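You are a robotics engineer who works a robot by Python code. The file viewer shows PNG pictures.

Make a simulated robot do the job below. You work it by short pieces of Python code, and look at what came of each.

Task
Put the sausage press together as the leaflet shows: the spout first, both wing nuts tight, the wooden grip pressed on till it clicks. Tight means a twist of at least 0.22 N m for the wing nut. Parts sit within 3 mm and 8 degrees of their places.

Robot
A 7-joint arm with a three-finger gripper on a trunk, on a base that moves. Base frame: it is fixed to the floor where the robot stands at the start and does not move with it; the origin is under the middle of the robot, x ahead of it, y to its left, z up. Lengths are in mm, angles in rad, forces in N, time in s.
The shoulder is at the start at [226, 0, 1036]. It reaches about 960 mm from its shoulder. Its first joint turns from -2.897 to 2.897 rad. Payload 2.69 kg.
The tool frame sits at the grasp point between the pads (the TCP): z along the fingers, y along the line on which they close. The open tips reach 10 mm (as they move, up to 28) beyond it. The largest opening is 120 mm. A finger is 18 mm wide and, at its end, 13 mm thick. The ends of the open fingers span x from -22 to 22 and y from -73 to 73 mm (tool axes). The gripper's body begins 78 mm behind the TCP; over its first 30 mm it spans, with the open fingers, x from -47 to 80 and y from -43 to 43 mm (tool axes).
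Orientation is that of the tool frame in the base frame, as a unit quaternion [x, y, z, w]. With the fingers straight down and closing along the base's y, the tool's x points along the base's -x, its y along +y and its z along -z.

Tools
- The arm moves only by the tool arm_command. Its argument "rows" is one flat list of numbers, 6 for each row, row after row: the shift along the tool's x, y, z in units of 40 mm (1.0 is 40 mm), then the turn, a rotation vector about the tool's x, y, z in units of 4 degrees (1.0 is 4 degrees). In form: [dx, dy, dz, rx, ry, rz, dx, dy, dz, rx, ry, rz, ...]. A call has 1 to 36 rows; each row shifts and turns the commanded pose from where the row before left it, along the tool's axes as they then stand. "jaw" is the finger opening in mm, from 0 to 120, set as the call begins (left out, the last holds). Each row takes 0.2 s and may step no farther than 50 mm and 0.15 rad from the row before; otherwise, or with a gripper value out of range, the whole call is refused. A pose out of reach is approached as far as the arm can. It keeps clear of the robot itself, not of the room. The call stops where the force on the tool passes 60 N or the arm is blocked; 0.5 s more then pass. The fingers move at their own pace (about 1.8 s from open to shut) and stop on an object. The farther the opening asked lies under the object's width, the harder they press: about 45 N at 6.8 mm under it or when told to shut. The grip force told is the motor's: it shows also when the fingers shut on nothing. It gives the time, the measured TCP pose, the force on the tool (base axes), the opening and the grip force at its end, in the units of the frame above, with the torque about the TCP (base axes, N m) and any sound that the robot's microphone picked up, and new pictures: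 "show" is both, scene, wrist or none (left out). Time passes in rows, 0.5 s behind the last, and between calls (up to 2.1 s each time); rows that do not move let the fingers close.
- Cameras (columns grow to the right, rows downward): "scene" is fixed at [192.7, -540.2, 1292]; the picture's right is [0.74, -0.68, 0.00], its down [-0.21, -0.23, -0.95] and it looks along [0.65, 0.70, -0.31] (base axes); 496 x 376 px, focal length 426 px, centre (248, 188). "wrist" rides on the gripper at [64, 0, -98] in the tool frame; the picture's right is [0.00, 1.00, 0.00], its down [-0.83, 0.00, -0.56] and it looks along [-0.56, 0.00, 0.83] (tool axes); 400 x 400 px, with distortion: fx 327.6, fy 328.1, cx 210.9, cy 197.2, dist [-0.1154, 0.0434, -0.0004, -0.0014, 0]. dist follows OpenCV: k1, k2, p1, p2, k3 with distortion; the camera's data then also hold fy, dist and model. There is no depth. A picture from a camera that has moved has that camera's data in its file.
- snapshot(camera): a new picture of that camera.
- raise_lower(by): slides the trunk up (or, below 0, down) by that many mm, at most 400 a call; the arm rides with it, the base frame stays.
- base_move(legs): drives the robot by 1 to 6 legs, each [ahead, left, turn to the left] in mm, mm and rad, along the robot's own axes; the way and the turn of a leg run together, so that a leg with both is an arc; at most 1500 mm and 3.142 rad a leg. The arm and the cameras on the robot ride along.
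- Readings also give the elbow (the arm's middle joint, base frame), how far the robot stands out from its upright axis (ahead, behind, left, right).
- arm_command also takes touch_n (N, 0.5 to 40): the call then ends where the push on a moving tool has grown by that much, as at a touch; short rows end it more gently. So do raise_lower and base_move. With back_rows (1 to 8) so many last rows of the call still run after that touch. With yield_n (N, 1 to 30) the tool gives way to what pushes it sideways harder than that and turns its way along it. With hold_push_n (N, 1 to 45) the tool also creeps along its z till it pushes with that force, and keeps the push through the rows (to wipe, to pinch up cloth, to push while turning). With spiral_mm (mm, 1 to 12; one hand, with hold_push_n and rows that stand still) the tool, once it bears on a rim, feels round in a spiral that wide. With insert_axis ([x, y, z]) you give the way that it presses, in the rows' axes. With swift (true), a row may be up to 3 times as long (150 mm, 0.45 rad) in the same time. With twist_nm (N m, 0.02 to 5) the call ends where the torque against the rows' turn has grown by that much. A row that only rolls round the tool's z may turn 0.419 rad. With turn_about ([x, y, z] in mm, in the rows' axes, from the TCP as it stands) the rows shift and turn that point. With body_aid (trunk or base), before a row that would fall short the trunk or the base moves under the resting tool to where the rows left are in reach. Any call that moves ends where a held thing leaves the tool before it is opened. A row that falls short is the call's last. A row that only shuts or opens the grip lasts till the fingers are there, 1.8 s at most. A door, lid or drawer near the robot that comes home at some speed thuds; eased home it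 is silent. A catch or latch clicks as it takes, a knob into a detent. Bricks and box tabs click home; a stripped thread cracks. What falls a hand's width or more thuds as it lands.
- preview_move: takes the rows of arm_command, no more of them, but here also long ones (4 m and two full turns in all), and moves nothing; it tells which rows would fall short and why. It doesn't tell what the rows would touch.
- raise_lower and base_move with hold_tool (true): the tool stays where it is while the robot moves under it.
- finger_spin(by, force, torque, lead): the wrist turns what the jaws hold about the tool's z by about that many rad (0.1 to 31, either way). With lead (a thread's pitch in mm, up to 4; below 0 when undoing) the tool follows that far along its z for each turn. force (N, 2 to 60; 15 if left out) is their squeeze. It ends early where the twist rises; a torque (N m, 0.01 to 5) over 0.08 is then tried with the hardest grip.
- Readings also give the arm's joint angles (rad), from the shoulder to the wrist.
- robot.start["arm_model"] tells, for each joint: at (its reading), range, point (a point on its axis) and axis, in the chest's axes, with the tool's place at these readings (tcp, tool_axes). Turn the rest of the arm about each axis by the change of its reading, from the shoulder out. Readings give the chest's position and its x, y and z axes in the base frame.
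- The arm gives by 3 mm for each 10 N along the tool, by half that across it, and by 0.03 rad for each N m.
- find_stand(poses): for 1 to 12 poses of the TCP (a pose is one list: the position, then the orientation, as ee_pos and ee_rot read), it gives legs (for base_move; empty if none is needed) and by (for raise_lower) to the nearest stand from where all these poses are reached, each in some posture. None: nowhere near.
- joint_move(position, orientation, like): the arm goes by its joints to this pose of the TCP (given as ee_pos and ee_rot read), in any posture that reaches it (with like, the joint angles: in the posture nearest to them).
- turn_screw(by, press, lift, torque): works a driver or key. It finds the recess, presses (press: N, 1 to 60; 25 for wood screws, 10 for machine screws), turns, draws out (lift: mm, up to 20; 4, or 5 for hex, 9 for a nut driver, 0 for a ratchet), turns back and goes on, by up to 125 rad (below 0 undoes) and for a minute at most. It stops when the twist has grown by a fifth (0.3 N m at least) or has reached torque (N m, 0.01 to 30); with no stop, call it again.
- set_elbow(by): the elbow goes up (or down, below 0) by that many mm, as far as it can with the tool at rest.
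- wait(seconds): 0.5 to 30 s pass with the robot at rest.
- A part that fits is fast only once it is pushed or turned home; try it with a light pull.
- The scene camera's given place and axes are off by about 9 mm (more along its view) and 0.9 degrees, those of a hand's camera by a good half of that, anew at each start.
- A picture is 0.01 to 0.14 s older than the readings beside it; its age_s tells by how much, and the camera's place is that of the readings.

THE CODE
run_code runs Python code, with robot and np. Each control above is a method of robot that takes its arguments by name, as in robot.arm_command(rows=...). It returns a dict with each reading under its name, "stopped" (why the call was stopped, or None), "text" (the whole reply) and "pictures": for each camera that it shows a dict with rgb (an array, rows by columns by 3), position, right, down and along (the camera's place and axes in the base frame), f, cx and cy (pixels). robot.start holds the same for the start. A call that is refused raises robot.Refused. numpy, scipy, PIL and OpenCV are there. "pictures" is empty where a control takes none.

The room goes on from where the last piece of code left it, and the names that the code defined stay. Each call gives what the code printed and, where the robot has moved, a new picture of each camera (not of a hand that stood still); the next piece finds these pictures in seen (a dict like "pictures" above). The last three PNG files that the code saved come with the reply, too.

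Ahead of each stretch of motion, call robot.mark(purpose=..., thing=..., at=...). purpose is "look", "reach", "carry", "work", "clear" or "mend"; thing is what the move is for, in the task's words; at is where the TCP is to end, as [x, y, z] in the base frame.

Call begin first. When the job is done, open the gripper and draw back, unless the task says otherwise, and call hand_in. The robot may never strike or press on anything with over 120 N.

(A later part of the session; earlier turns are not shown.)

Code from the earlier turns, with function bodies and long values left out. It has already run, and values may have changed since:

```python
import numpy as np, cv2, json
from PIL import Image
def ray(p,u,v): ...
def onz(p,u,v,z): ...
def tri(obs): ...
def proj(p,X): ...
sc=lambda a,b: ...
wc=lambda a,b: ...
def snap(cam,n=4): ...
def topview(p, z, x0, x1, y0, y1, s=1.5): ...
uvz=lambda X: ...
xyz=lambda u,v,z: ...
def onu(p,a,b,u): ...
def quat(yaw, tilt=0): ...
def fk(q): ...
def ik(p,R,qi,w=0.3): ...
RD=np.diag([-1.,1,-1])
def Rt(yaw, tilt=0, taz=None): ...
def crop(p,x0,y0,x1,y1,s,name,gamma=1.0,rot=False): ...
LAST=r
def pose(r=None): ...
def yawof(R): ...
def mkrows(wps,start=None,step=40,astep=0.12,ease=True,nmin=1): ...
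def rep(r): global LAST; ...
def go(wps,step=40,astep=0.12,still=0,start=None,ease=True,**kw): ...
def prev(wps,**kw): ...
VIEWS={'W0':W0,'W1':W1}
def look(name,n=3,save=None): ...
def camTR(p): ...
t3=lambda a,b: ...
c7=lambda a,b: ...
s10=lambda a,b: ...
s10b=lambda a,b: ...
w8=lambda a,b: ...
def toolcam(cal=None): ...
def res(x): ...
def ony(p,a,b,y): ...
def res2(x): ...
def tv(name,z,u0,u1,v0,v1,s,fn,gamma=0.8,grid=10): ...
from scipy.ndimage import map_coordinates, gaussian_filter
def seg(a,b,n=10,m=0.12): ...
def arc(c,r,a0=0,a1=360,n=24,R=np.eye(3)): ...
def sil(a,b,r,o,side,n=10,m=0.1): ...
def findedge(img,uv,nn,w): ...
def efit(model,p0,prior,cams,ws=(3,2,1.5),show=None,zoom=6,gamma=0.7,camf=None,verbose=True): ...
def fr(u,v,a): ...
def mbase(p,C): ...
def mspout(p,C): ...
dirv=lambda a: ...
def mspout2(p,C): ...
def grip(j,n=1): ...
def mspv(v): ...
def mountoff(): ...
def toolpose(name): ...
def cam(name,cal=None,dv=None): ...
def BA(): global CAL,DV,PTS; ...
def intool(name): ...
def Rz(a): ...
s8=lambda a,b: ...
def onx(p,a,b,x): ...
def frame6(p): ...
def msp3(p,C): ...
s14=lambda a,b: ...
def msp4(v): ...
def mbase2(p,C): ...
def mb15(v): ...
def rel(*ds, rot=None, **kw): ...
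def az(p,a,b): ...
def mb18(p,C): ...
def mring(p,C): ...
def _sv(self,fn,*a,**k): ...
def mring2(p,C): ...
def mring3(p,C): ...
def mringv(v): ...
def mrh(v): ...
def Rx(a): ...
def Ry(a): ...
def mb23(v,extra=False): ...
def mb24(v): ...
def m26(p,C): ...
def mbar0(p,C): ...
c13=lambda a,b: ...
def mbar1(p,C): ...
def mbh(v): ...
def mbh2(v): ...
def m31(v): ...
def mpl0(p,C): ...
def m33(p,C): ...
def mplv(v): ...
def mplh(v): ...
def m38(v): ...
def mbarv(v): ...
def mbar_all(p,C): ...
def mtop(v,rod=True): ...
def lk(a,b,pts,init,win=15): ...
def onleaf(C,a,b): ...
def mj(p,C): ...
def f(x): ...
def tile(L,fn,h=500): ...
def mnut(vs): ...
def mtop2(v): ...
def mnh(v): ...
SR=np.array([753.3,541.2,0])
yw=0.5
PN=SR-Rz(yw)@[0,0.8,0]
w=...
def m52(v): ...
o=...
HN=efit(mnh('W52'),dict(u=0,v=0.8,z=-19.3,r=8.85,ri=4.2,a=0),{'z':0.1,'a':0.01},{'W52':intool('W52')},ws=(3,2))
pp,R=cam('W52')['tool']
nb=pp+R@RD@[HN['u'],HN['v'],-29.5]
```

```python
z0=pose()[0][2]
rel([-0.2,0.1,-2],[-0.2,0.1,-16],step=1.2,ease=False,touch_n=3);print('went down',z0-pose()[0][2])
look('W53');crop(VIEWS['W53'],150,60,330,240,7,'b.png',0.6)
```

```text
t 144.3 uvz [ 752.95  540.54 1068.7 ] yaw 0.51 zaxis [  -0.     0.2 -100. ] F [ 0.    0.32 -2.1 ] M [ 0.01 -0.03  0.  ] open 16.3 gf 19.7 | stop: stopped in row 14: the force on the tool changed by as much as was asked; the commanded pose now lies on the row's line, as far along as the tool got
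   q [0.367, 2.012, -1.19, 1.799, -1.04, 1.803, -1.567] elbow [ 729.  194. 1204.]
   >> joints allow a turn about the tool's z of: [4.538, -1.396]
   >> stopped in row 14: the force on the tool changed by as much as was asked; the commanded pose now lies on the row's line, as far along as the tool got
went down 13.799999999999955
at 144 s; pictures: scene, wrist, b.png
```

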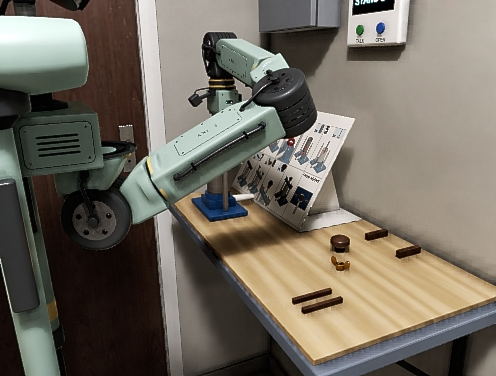

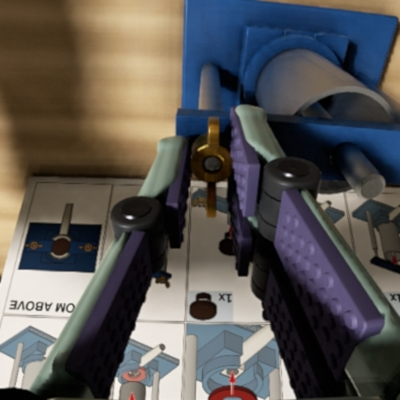

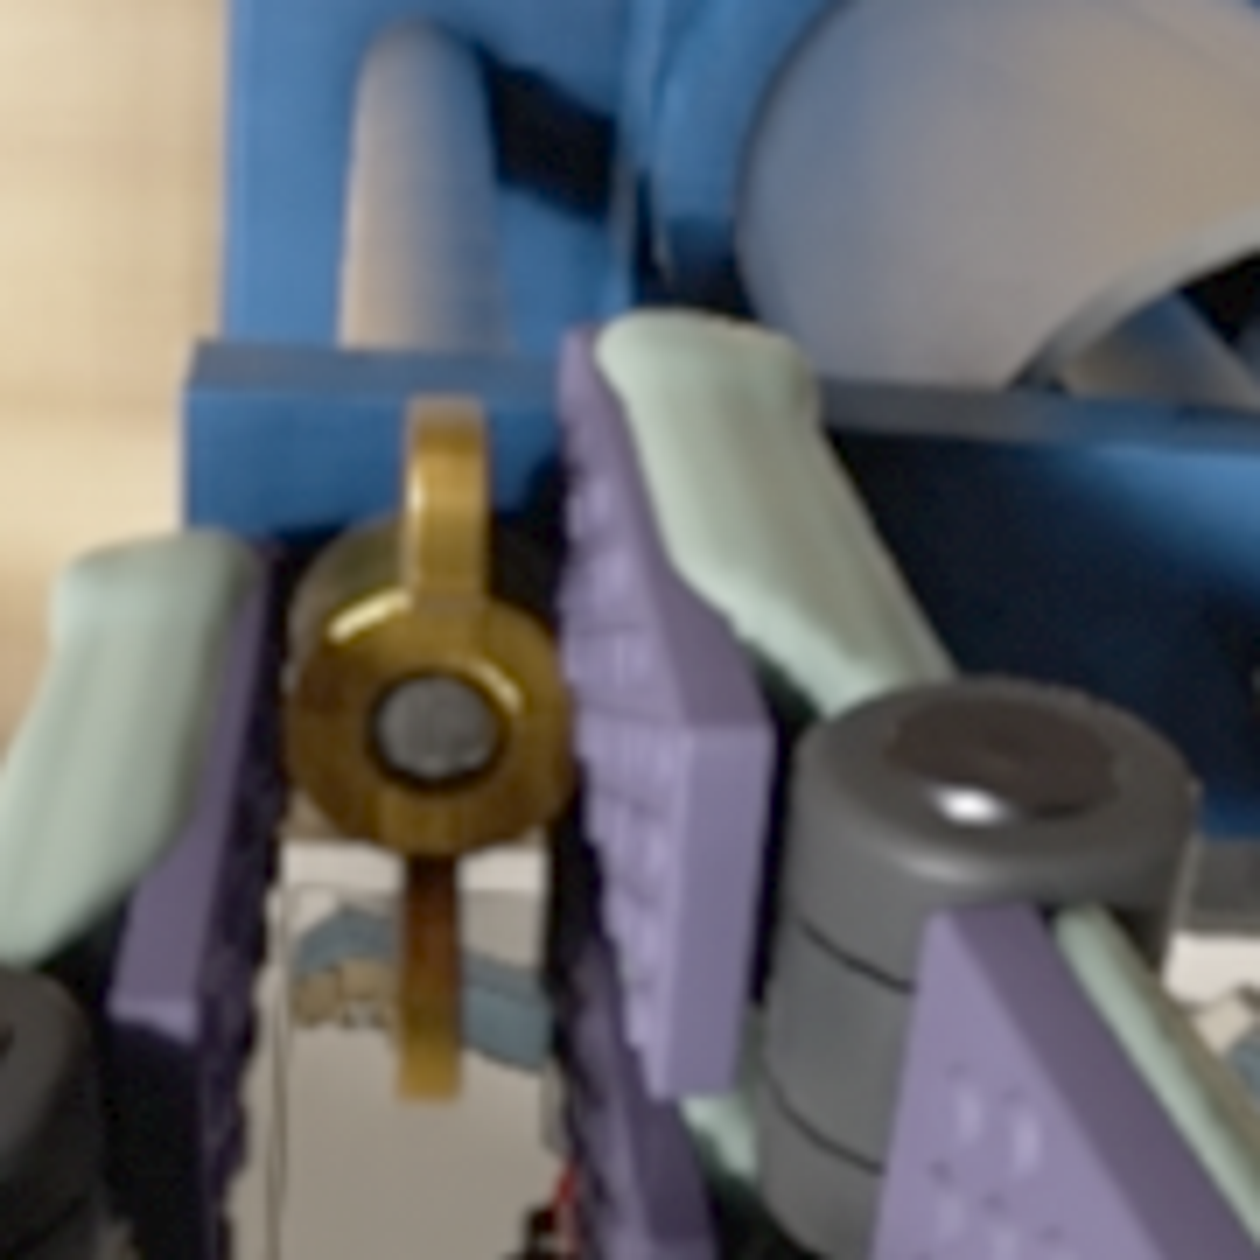

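```python
robot.mark(purpose='work',thing='wing nut',at=list(xyz(753.3,541.2,1061)))
def rollrows(deg,mx=23.5):
    n=int(np.ceil(abs(deg)/mx));return [0,0,0,0,0,deg/n/4]*n
try:
    rep(robot.arm_command(rows=[0,0,1.6/40,0,0,0]+rollrows(225)+[0]*12,turn_about=[0,0.85,0],twist_nm=0.15))
    look('W54',save='a.png')
except robot.Refused as e: print('refused',e)
```

```text
t 146.9 uvz [ 752.68  541.72 1067.2 ] yaw 135.29 zaxis [   0.1    0.4 -100. ] F [-2.11  3.   -2.6 ] M [0.04 0.04 0.04] open 16.3 gf 20.4 | stop: None
   q [0.368, 2.021, -1.197, 1.801, -1.037, 1.789, 2.358] elbow [ 728.  195. 1209.]
   >> mean force: [-1.0, 2.54, -3.45]
   >> joints allow a turn about the tool's z of: [0.698, -5.411]
at 147 s; pictures: scene, wrist, a.png
```

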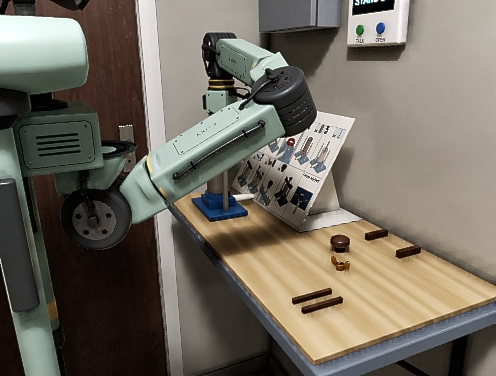

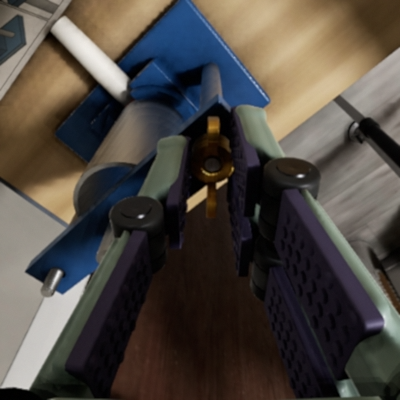

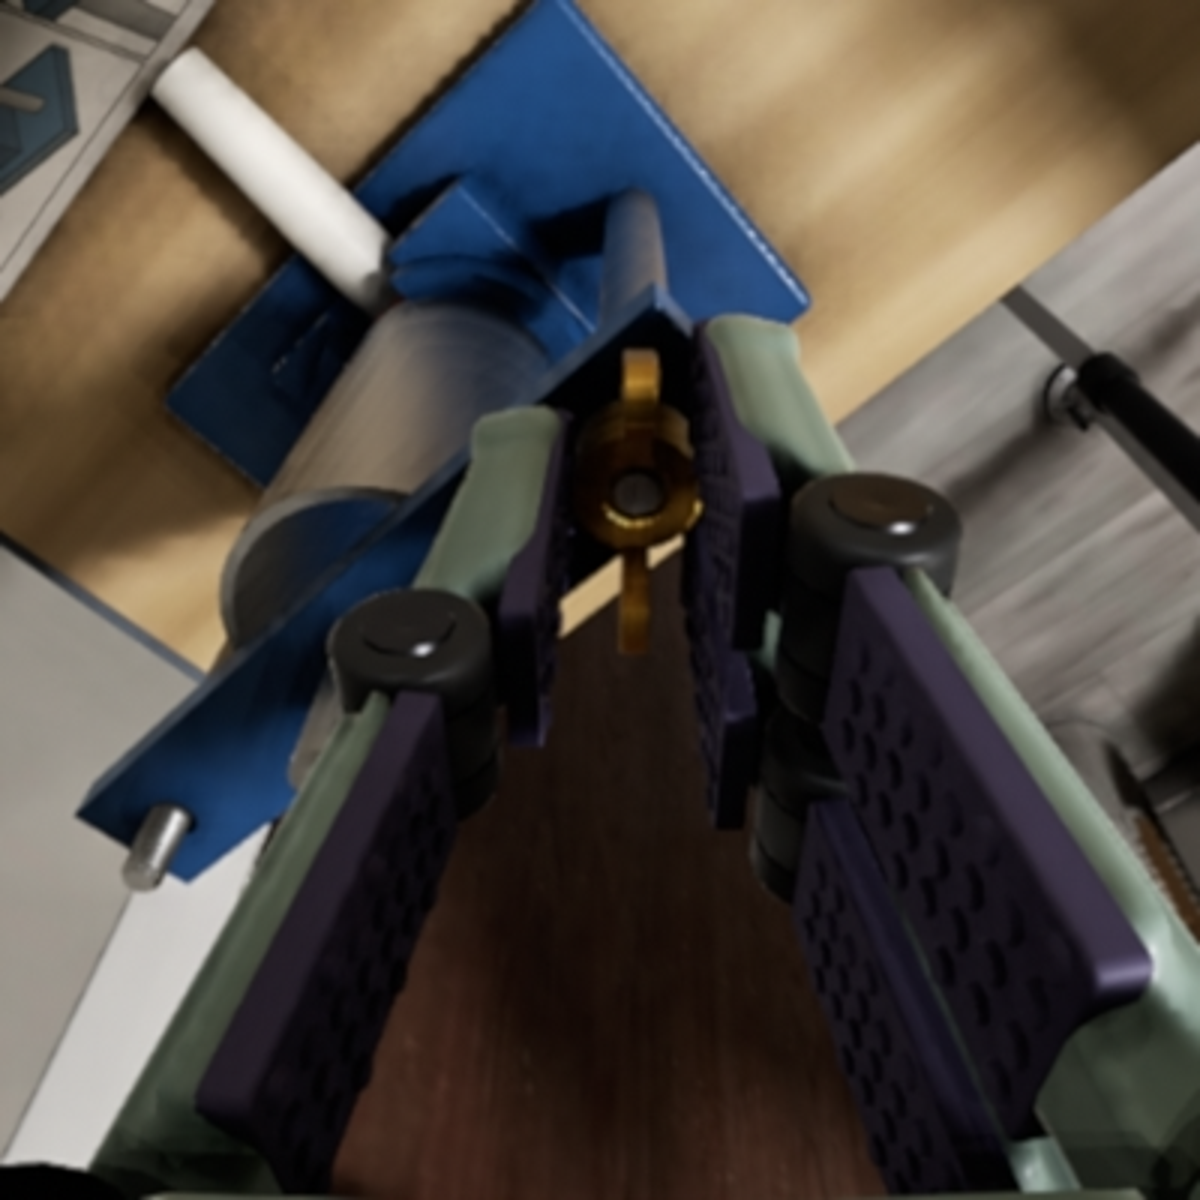

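```python
tile([('W52',(192,140,232,190),0.5),('W53',(192,140,232,190),0.5),('W54',(192,140,232,190),0.5)],'a.png',600)
def mbarw(v,parts):
    def m(p,C):
        F,R=fr(p['u'],p['v'],p['a']);o=C[v]['position'];zb=p['zb'];E=[(v,sil(F(0,0,900),F(0,0,960),7.0,o,s,8)) for s in (-1,1)]
        for a,b,dz in parts: E.append((v,seg(F(*a,zb+dz),F(*b,zb+dz),8)))
        return E
    return m
for v,parts in [('W53',[((-14,-15),(-14,-4),0),((-14,30),(-14,80),0),((-14,-15),(-14,5),-8.5),((-13,-16),(-3,-16),0),((14,74),(14,85),0)]),('W54',[((14,15),(14,135),0),((14,15),(14,135),-8.5),((14,140),(3,140),0),((-14,140),(-14,120),0),((14,-15),(14,-5),0)])]:
    o=efit(mbarw(v,parts),dict(u=0,v=0,a=-2.9,zb=1030.8)|dict(u=753.3,v=541.8),{'a':0.3,'zb':2},{v:cam(v)},ws=(4,3,2),show='c.png')
    print(v,cam(v)['tool'][0],'tcp above bar',cam(v)['tool'][0][2]-o['zb'])
```

```text
u=752.62(0.24) v=541.43(0.06) a=-2.89(0.06) zb=1032.26(0.68) | rms px 0.26
W53 [ 752.51  540.67 1068.29] tcp above bar 36.0300724043982
u=751.97(0.05) v=541.60(0.11) a=-2.87(0.04) zb=1030.07(0.12) | rms px 0.38
W54 [ 752.71  541.94 1067.23] tcp above bar 37.16615932141303
at 147 s; pictures: a.png, c.png
```

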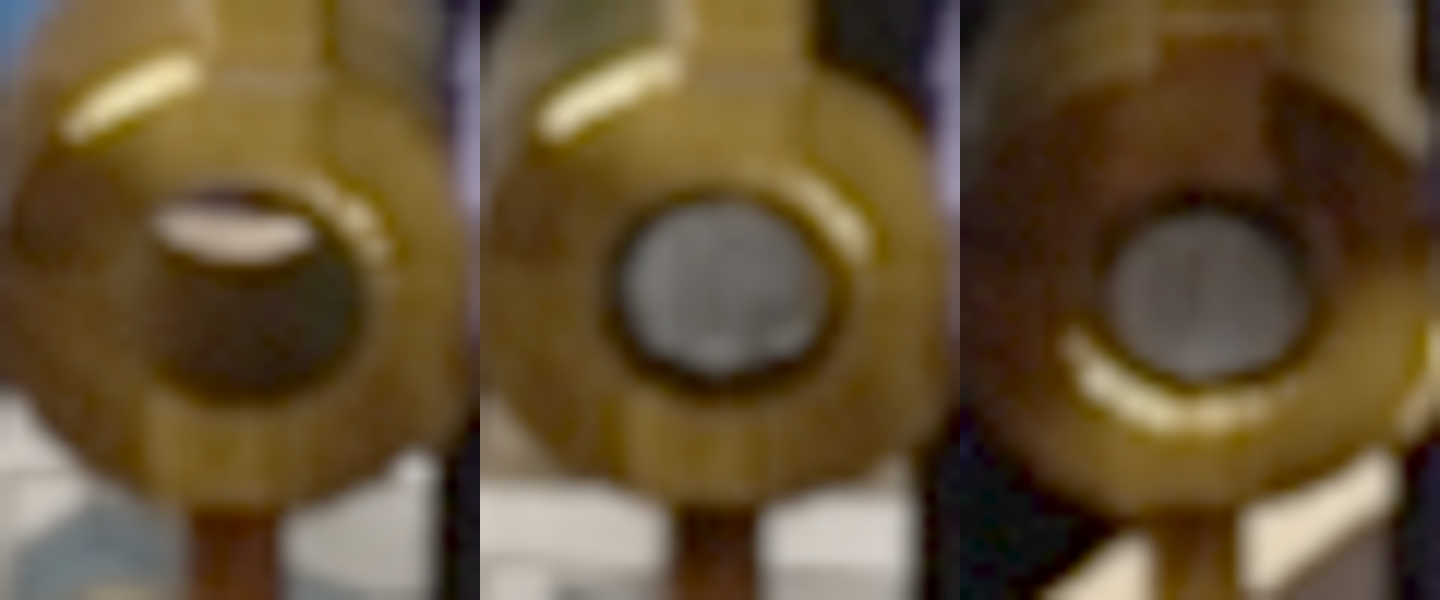

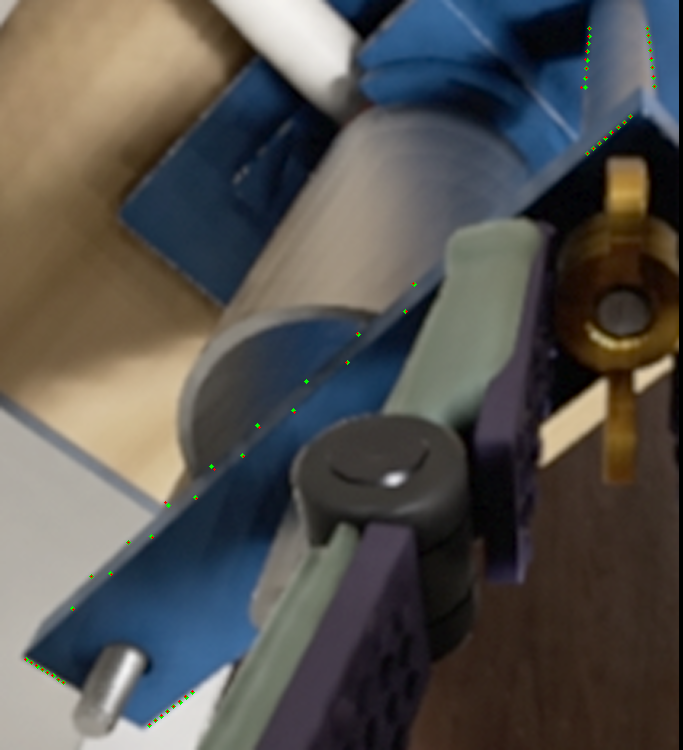

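```python
import re
def meanF(r):
    m=re.search(r'mean force: \[(.*?)\]',r['text']);return uvz([float(x) for x in m.group(1).split(',')]) if m else uvz(r['wrist_force'])
def quiet(r):
    global LAST
    LAST=r;p,R=pose(r);ex=[l for l in r['text'].split('\n') if 'sound' in l or 'heard' in l or 'click' in l]
    print('t',r['clock'],p,'yaw %.1f'%yawof(R),'F',meanF(r),'M',uvz(r['torque']),'open',r['opening'],r['grip_force'],'j7',r['joint angles'][6],r['stopped'] or '',ex or '');return r
OFF=[0,0.85,0]
def cycle(feed=0.62,tw=0.12,jaw=12.5,back=180):
    p,R=pose();F=meanF(LAST)
    c=np.clip(F*[0.1,0.1,0.2],-0.6,0.6);c[2]=np.clip(c[2],-0.6,0.6)-feed
    sh=R.T@c
    quiet(robot.arm_command(rows=[0]*6+rollrows(-back)+[float(x) for x in Rz(back)@sh/40]+[0,0,0],jaw=46,turn_about=OFF))
    if LAST['stopped']: return False
    quiet(robot.arm_command(rows=[0]*6+rollrows(back)+[0]*12,jaw=jaw,turn_about=OFF,twist_nm=tw))
    return not LAST['stopped']
for i in range(2):
    if not cycle(): break
look('W55',save='a.png');tile([(v,(192,140,232,190),0.5) for v in ('W53','W54','W55')],'b.png',600)
```

```text
t 150.4 [ 753.19  541.46 1067.7 ] yaw -44.8 F [ 0.69 -0.2   0.  ] M [0.03 0.01 0.  ] open 46.4 0.1 j7 -0.723  
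t 153.4 [ 752.86  542.82 1067.4 ] yaw 134.9 F [-0.16 -0.2   0.17] M [ 0.   -0.01  0.06] open 16.3 17.4 j7 2.339  
t 156.4 [ 752.04  540.78 1066.5 ] yaw -44.6 F [-0.07 -0.44 -0.1 ] M [-0.06 -0.02 -0.02] open 45.8 0.1 j7 -0.737  
t 159.1 [ 752.5   541.97 1067.5 ] yaw 135.3 F [ 0.65 -0.67 -0.13] M [-0.01 -0.03  0.04] open 16.0 16.8 j7 2.346
at 159 s; pictures: scene, wrist, a.png, b.png
```

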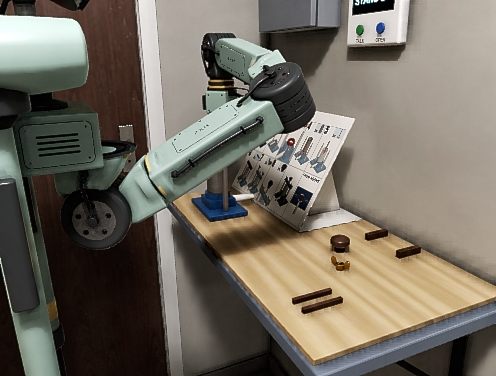

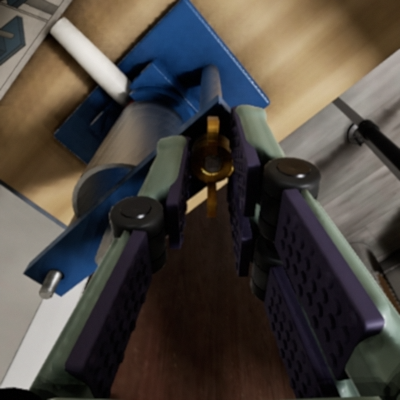

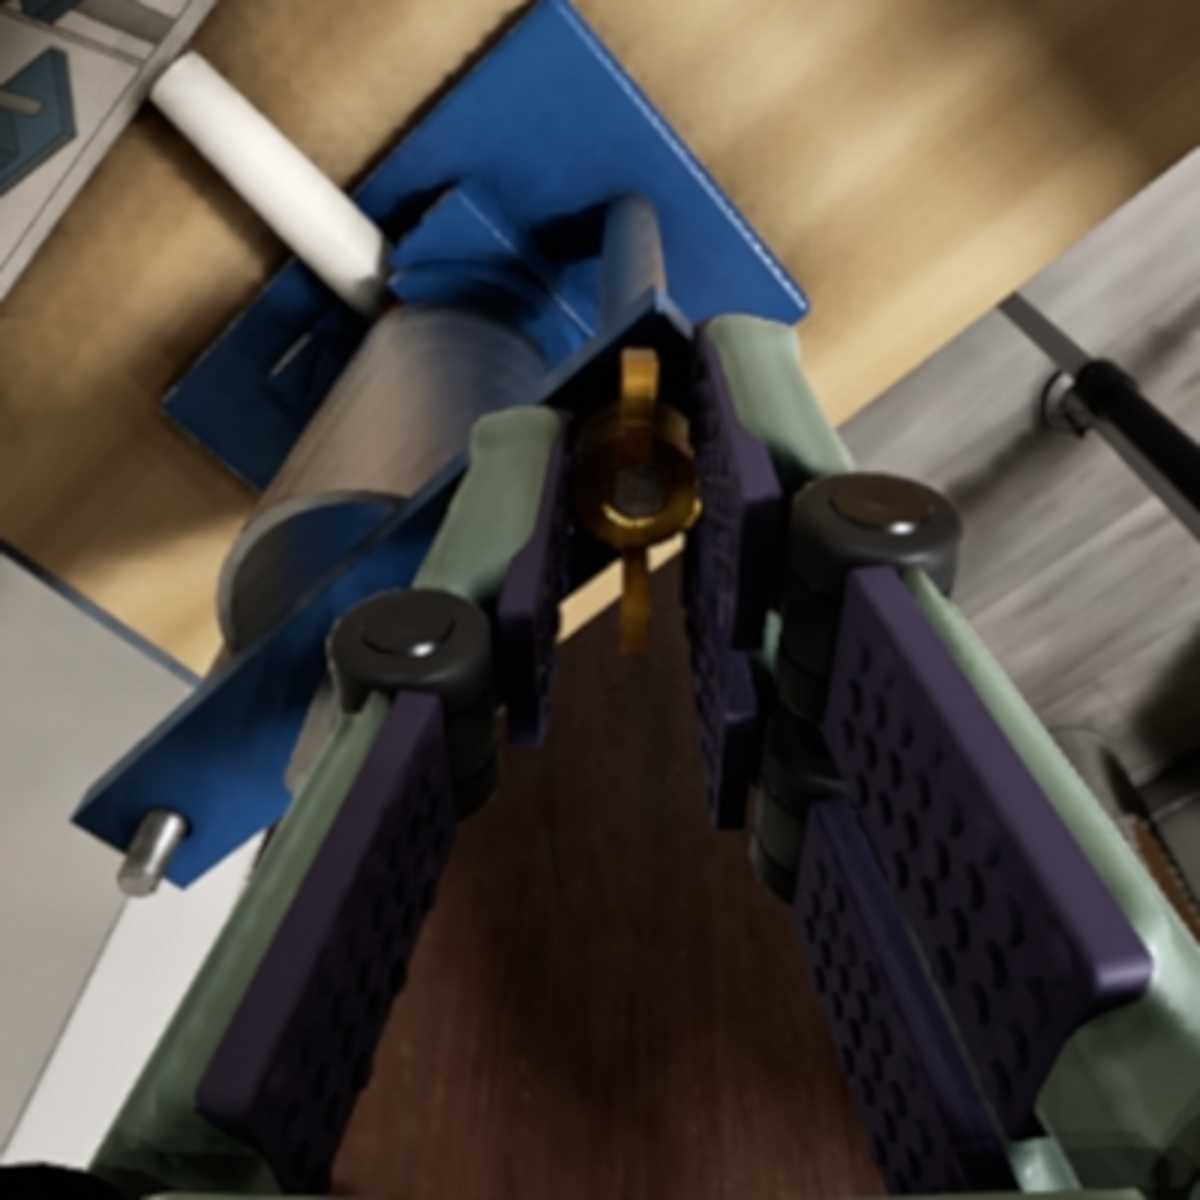

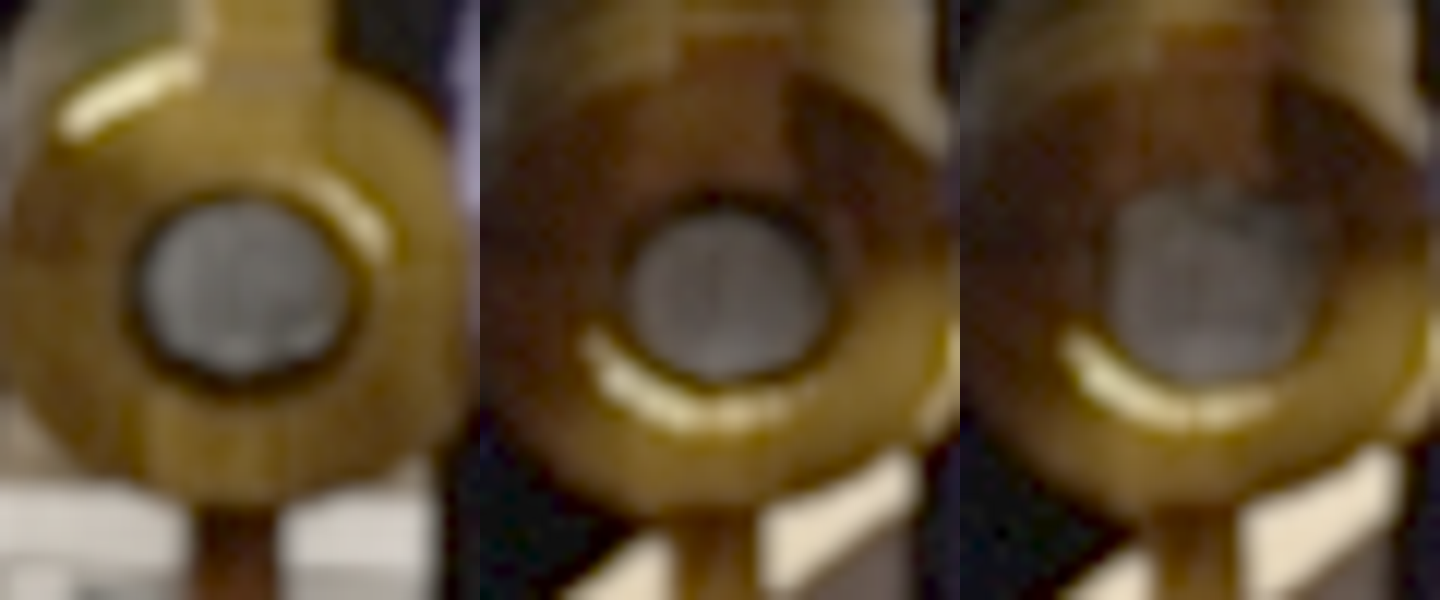

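```python
def wingrow(p):
    g=p['rgb'].astype(float);s=(g[...,0]-g[...,2])/(g.sum(2)+30);col=s[105:135,210:216].mean(1);gr=np.diff(gaussian_filter(col,0.7));i=np.argmax(gr[4:18])+4
    a,b,c=gr[i-1:i+2];return 105+i+1+0.5*(a-c)/(a-2*b+c)
print([round(wingrow(VIEWS[v]),2) for v in ('W52','W53','W54','W55')])
for i in range(5):
    ok=cycle();print('   wing row',round(wingrow(snap('wrist',2)),2))
    if not ok: break
look('W56',save='a.png');tile([(v,(182,105,242,225),0.5) for v in ('W54','W55','W56')],'b.png',900)
```

```text
[np.float64(117.16), np.float64(116.35), np.float64(114.51), np.float64(114.17)]
t 162.1 [ 752.6   540.01 1067.9 ] yaw -44.6 F [ 0.03 -0.41 -0.8 ] M [-0.03  0.01  0.01] open 45.6 0.1 j7 -0.733  
t 165.0 [ 754.76  540.8  1067.7 ] yaw 135.0 F [ 0.78  3.56 -0.09] M [ 0.05 -0.02  0.03] open 16.2 17.4 j7 2.351  
   wing row 112.87
t 168.0 [ 753.48  539.87 1066.2 ] yaw -44.6 F [ 0.61  0.4  -1.4 ] M [0.   0.05 0.04] open 45.7 0.1 j7 -0.731  
t 171.0 [ 753.86  542.3  1065.4 ] yaw 134.9 F [-1.35  0.01 -0.45] M [-0.01  0.04  0.  ] open 15.8 16.6 j7 2.361  
   wing row 114.05
t 174.1 [ 753.18  541.14 1065.4 ] yaw -44.5 F [0.73 0.02 0.1 ] M [ 0.03 -0.01  0.  ] open 45.7 0.0 j7 -0.728  
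t 177.1 [ 752.57  542.41 1064.6 ] yaw 135.1 F [-2.96  1.08 -0.02] M [0.05 0.05 0.03] open 16.2 16.8 j7 2.335  
   wing row 113.79
t 180.2 [ 751.54  541.67 1066.7 ] yaw -44.9 F [-0.07 -0.44  1.1 ] M [0.02 0.01 0.03] open 45.5 0.2 j7 -0.738  
t 183.2 [ 753.25  541.9  1064.5 ] yaw 134.9 F [ 0.46 -0.28  0.05] M [-0.03 -0.01  0.03] open 16.3 21.4 j7 2.358  
   wing row 114.79
t 186.1 [ 753.63  541.39 1064.9 ] yaw -44.7 F [0.1  0.03 0.7 ] M [-0.    0.01  0.01] open 45.2 0.1 j7 -0.731  
t 189.2 [ 753.19  542.09 1064.6 ] yaw 147.9 F [-0.97  0.42  0.  ] M [ 0.01 -0.01  0.05] open 16.4 21.4 j7 2.136 stopped in row 10: the torque grew by the amount asked; the commanded pose is now the measured one 
   wing row 115.37
at 189 s; pictures: scene, wrist, a.png, b.png
```

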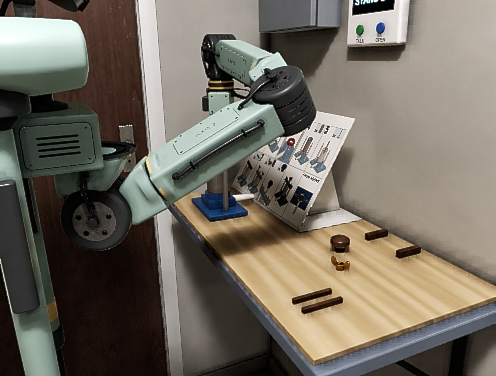

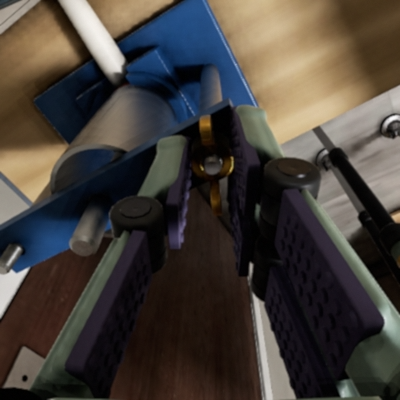

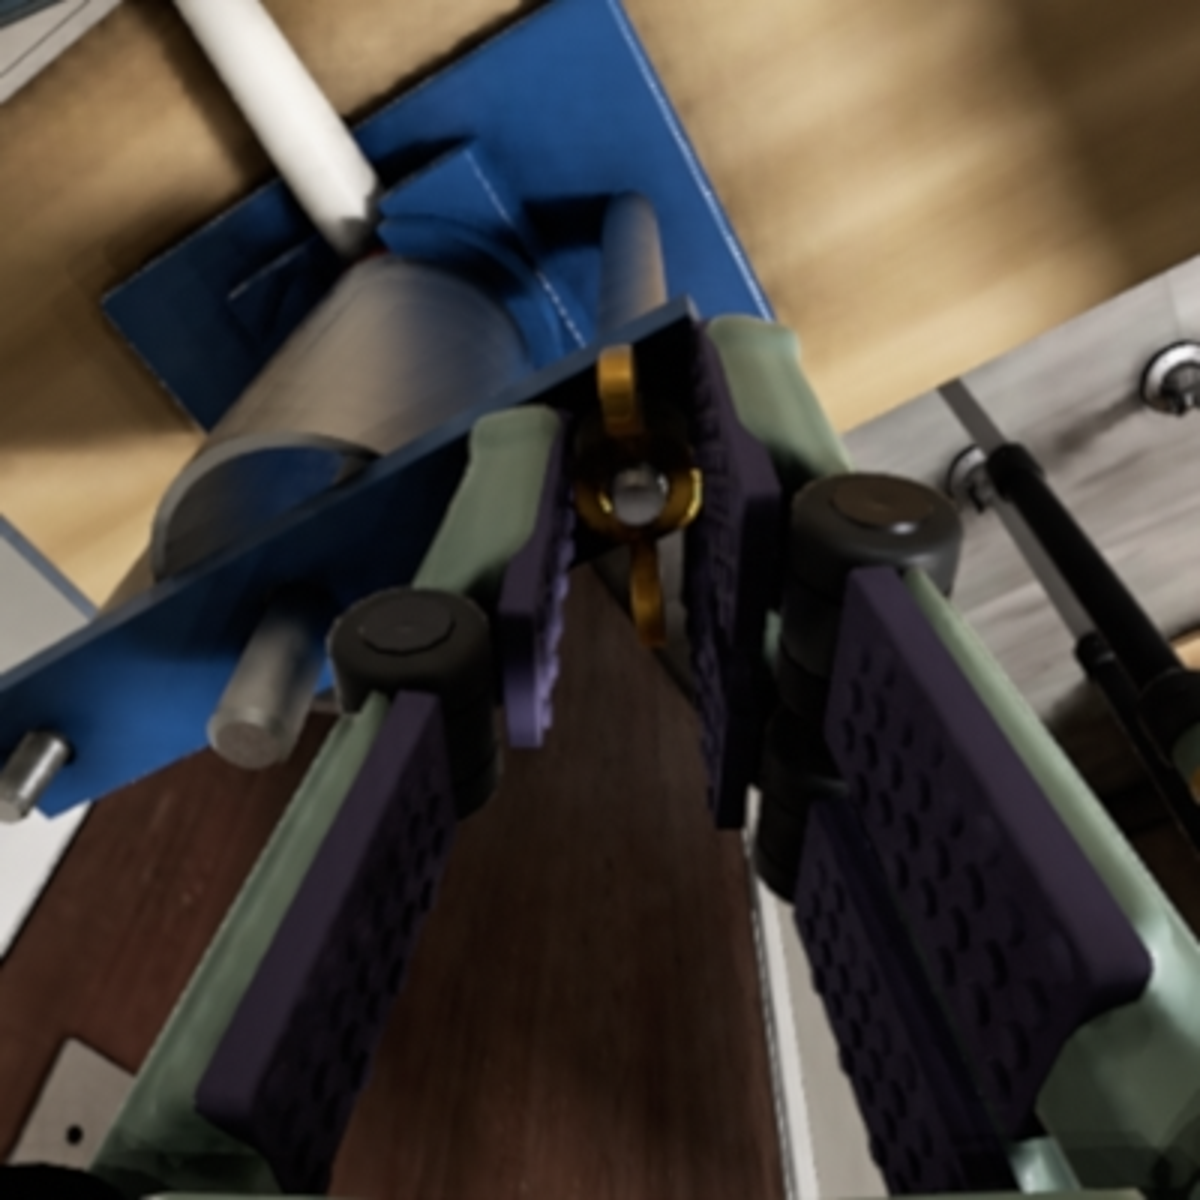

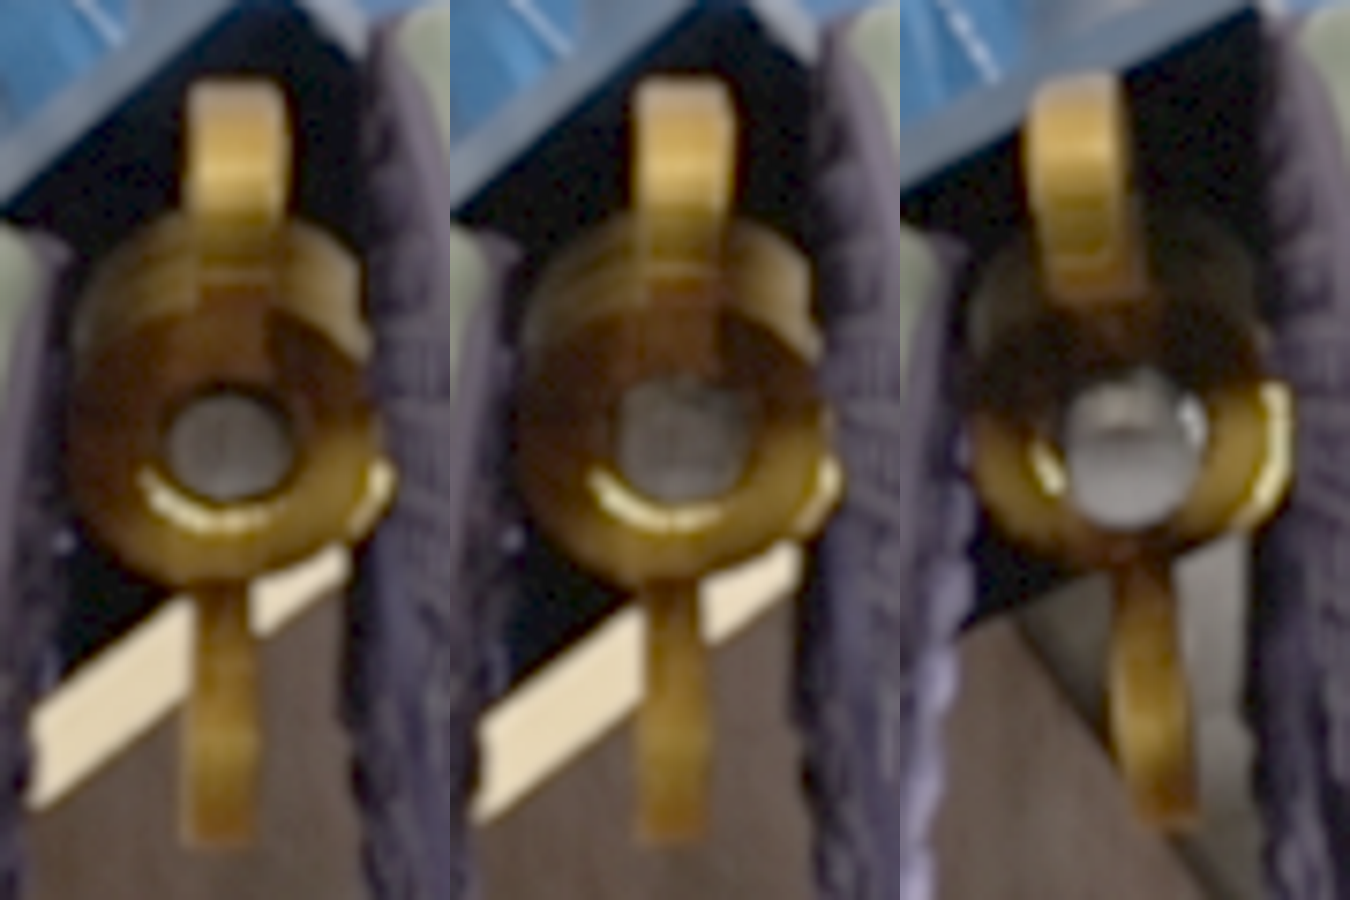

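```python
def tq(n=3):
    L=[robot.wait(seconds=0.5)['torque'][2] for i in range(n)];return np.mean(L)
quiet(robot.arm_command(rows=[0]*12,jaw=4))
M=uvz(LAST['torque'])[2];tot=0
for i in range(8):
    st=3 if M<0.15 else 1.5
    quiet(robot.arm_command(rows=rollrows(st,1)+[0]*6,turn_about=OFF,twist_nm=float(max(0.1,0.42-M))));tot+=st
    M=uvz(LAST['torque'])[2]
    if M>0.31 or LAST['stopped']: break
print(tot,M)
look('W57');tile([(v,(182,105,242,225),0.5) for v in ('W56','W57')],'b.png',900)
```

```text
t 190.5 [ 753.29  542.12 1064.6 ] yaw 148.0 F [-0.33  0.15 -1.06] M [ 0.05 -0.03  0.03] open 16.1 44.6 j7 2.136  
t 191.8 [ 753.54  541.99 1064.7 ] yaw 145.3 F [ -2.91  -2.08 -12.4 ] M [-0.07  0.03  0.13] open 16.4 44.7 j7 2.176  
t 192.7 [ 753.6  541.8 1064.9] yaw 142.0 F [-2.67 -1.17 -9.  ] M [ 0.05 -0.03  0.07] open 16.4 45.0 j7 2.225  
t 194.0 [ 753.48  541.86 1064.9 ] yaw 139.2 F [ -1.72  -0.86 -11.7 ] M [ 0.02 -0.07  0.16] open 16.1 44.7 j7 2.286  
t 195.1 [ 753.51  541.77 1065.  ] yaw 137.9 F [-2.32 -0.63 -9.  ] M [-0.01 -0.06  0.29] open 16.1 44.8 j7 2.309  
t 196.2 [ 753.54  541.67 1065.  ] yaw 136.3 F [-2.07 -0.76 -8.8 ] M [ 0.03 -0.07  0.37] open 16.1 44.2 j7 2.334  
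12.0 0.37
at 196 s; pictures: scene, wrist, b.png
```

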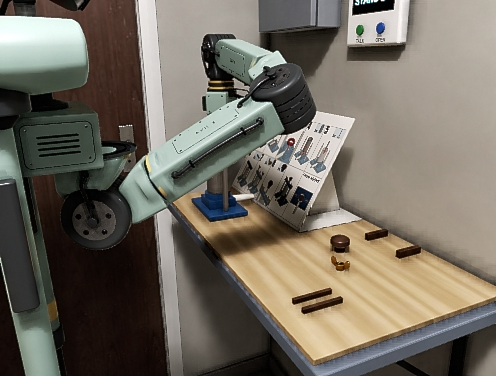

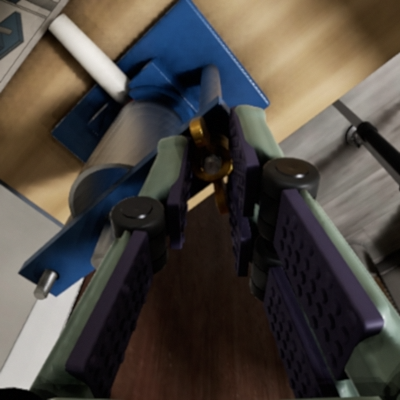

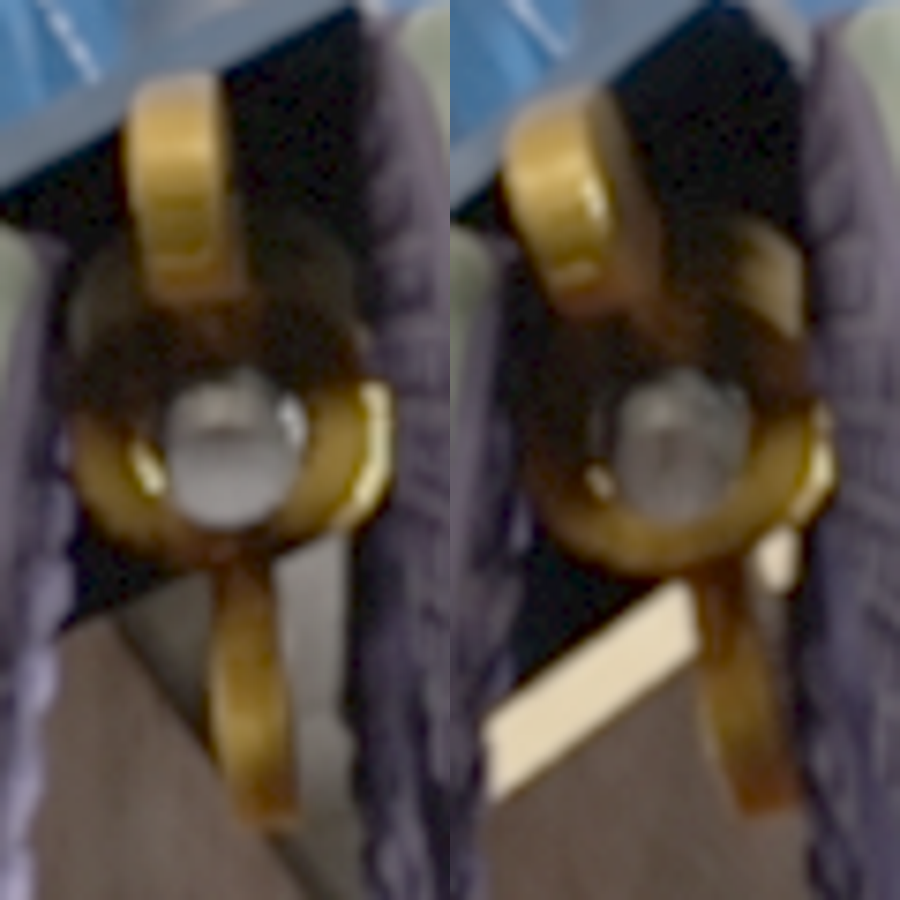

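```python
L=[robot.wait(seconds=0.5) for i in range(2)];print([r['torque'] for r in L],[r['wrist_force'] for r in L]);print(L[-1]['text'])
robot.mark(purpose='clear',thing='wing nut',at=list(xyz(753,541,1100)))
quiet(robot.arm_command(rows=rollrows(-3,3)+[0]*6,jaw=36,turn_about=OFF))
p,R=pose()
go([(p+[0,0,36],R)],step=18);look('W58',save='a.png')
```

```text
[[0.13, -0.11, 0.27], [0.14, 0.04, 0.24]] [[-3.7, -0.6, -9.3], [-2.9, -1.2, -8.7]]
clock: 197.2
ee_pos: [882.2, 287.8, 1065.0]
ee_rot: [0.859, -0.512, 0.002, 0.0]
wrist_force: [-2.9, -1.2, -8.7]
mean force: [-2.16, -0.48, -8.93]
torque: [0.14, 0.04, 0.24]
opening: 16.1
grip_force: 44.8
joint angles: [0.377, 2.04, -1.215, 1.808, -1.025, 1.768, 2.335]
elbow: [747.3, -33.2, 1211.7]
trunk travel left (down, up): [-615.0, -2.0]
robot x, y, heading: [267.6, 207.8, -0.312]
stands out: [633.0, 306.0, 313.0, 306.0]
chest position: [386.9, 170.1, 1037.8]
chest axes: [[0.9523, -0.3051, -0.0004], [0.3051, 0.9523, -0.0002], [0.0004, 0.0, 1.0]]
t 199.0 [ 753.69  541.51 1066.3 ] yaw 138.6 F [-0.09  0.29 -0.1 ] M [ 0.    0.   -0.03] open 36.2 0.0 j7 2.293  
t 199.8 uvz [ 752.86  541.14 1102.  ] yaw 138.57 zaxis [   0.5    0.3 -100. ] F [-0.48 -0.47 -0.4 ] M [-0.01 -0.03 -0.01] open 36.2 gf 0.0 | stop: None
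   q [0.361, 2.084, -1.173, 1.726, -0.986, 1.831, 2.267] elbow [ 715.  199. 1228.]
   >> joints allow a turn about the tool's z of: [0.698, -5.236]
at 200 s; pictures: scene, wrist, a.png
```

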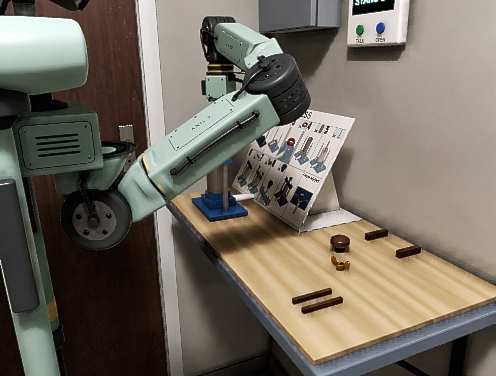

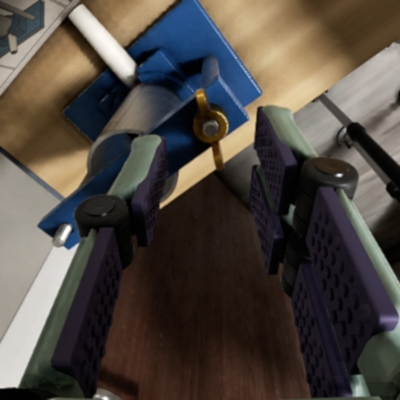

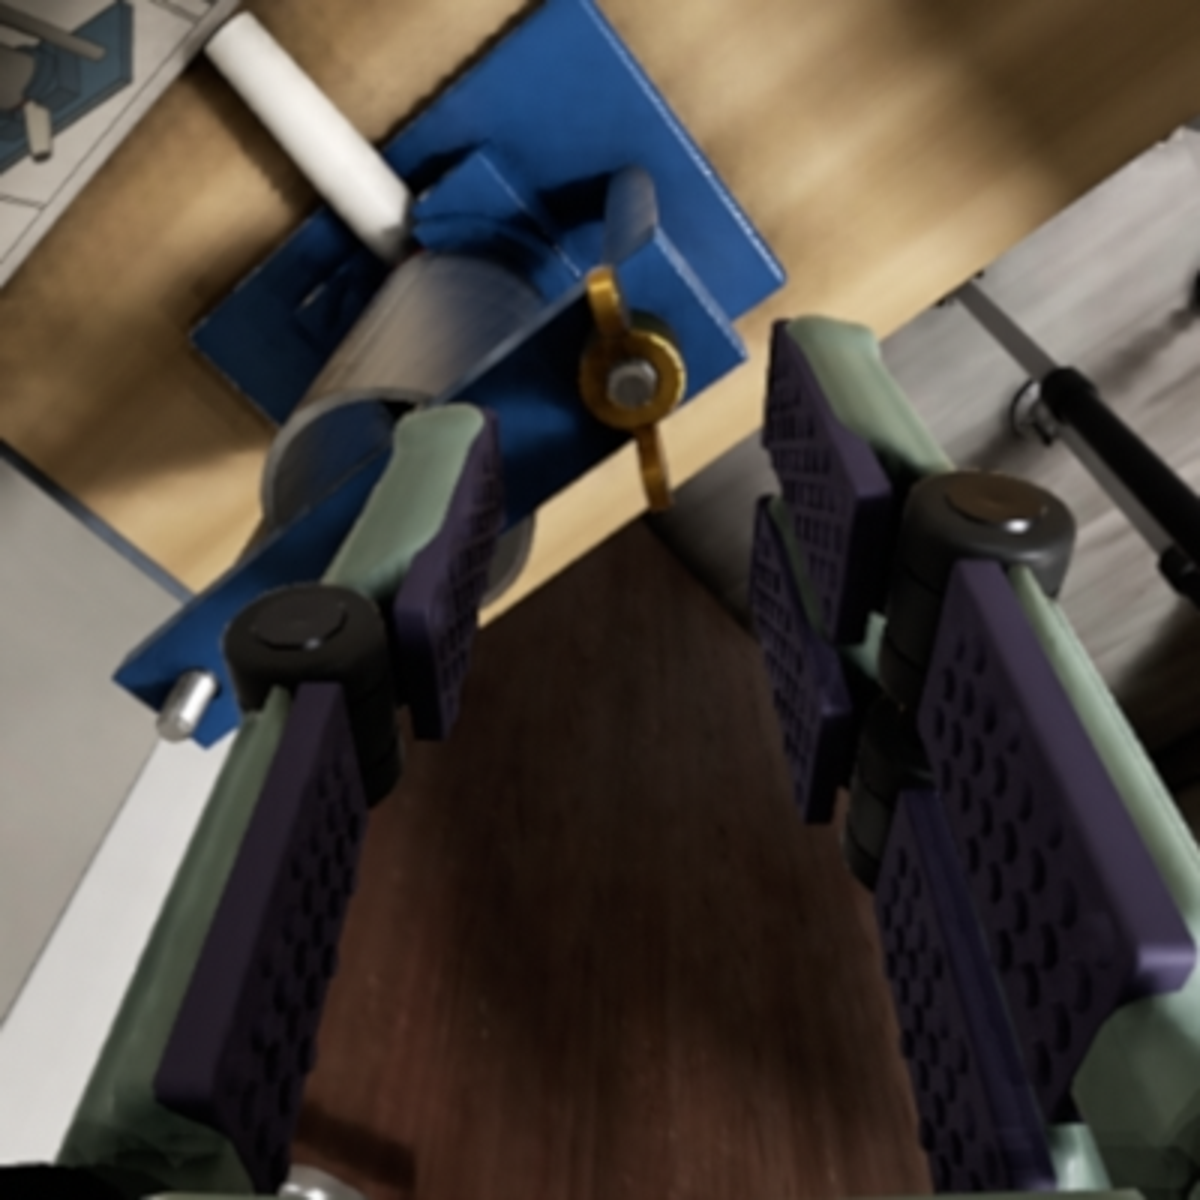

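```python
def rectz(v,c,z,half=32,s=12,g=0.55):
    a=topview(cam(v),z,c[0]-half,c[0]+half,c[1]-half,c[1]+half,s);return ((a/255.)**g*255).astype(np.uint8)
Image.fromarray(np.concatenate([rectz(v,(753.3,541.7),1049,26,9.5) for v in ('W56','W57','W58')],1)).save('a.png')
def mwing(v):
    def m(p,C):
        F,R=fr(p['u'],p['v'],p['a']);c=F(0,0,p['z']);zt=p['z']+p['wz'];o=C[v]['position'];sg=np.sign((o-c)@R[:,0])
        return [(v,arc(c,4.2,150,210,5,R if sg<0 else R@Rz(180)))][:0]+[(v,seg(F(k*15,s*1.95,zt),F(k*18.5,s*1.95,zt),5)) for k in (-1,1) for s in (-1,1)]
    return m
def mbarang(v):
    def m(p,C):
        F,R=fr(p['u'],p['v'],p['a']);zb=p['zb']
        return [(v,seg(F(14,15,zb),F(14,120,zb),14)),(v,seg(F(14,-15,zb),F(14,-5,zb),4)),(v,sil(F(0,0,900),F(0,0,940),7.0,C[v]['position'],1,6)),(v,sil(F(0,0,900),F(0,0,940),7.0,C[v]['position'],-1,6))]
    return m
for v in ('W56','W57','W58'):
    b=efit(mbarang(v),dict(u=753,v=541.7,a=-2.9,zb=1030.6),{'zb':0.5},{v:cam(v)},ws=(4,3,2))
crop(VIEWS['W58'],175,65,260,180,10,'b.png',0.5)
```

```text
u=753.21(0.17) v=541.68(0.13) a=-2.80(0.05) zb=1030.78(0.53) | rms px 0.24
u=752.99(0.14) v=541.28(0.16) a=-2.84(0.05) zb=1030.79(0.53) | rms px 0.22
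u=752.69(0.13) v=541.22(0.16) a=-3.27(0.11) zb=1030.79(0.55) | rms px 0.76
at 200 s; pictures: a.png, b.png
```

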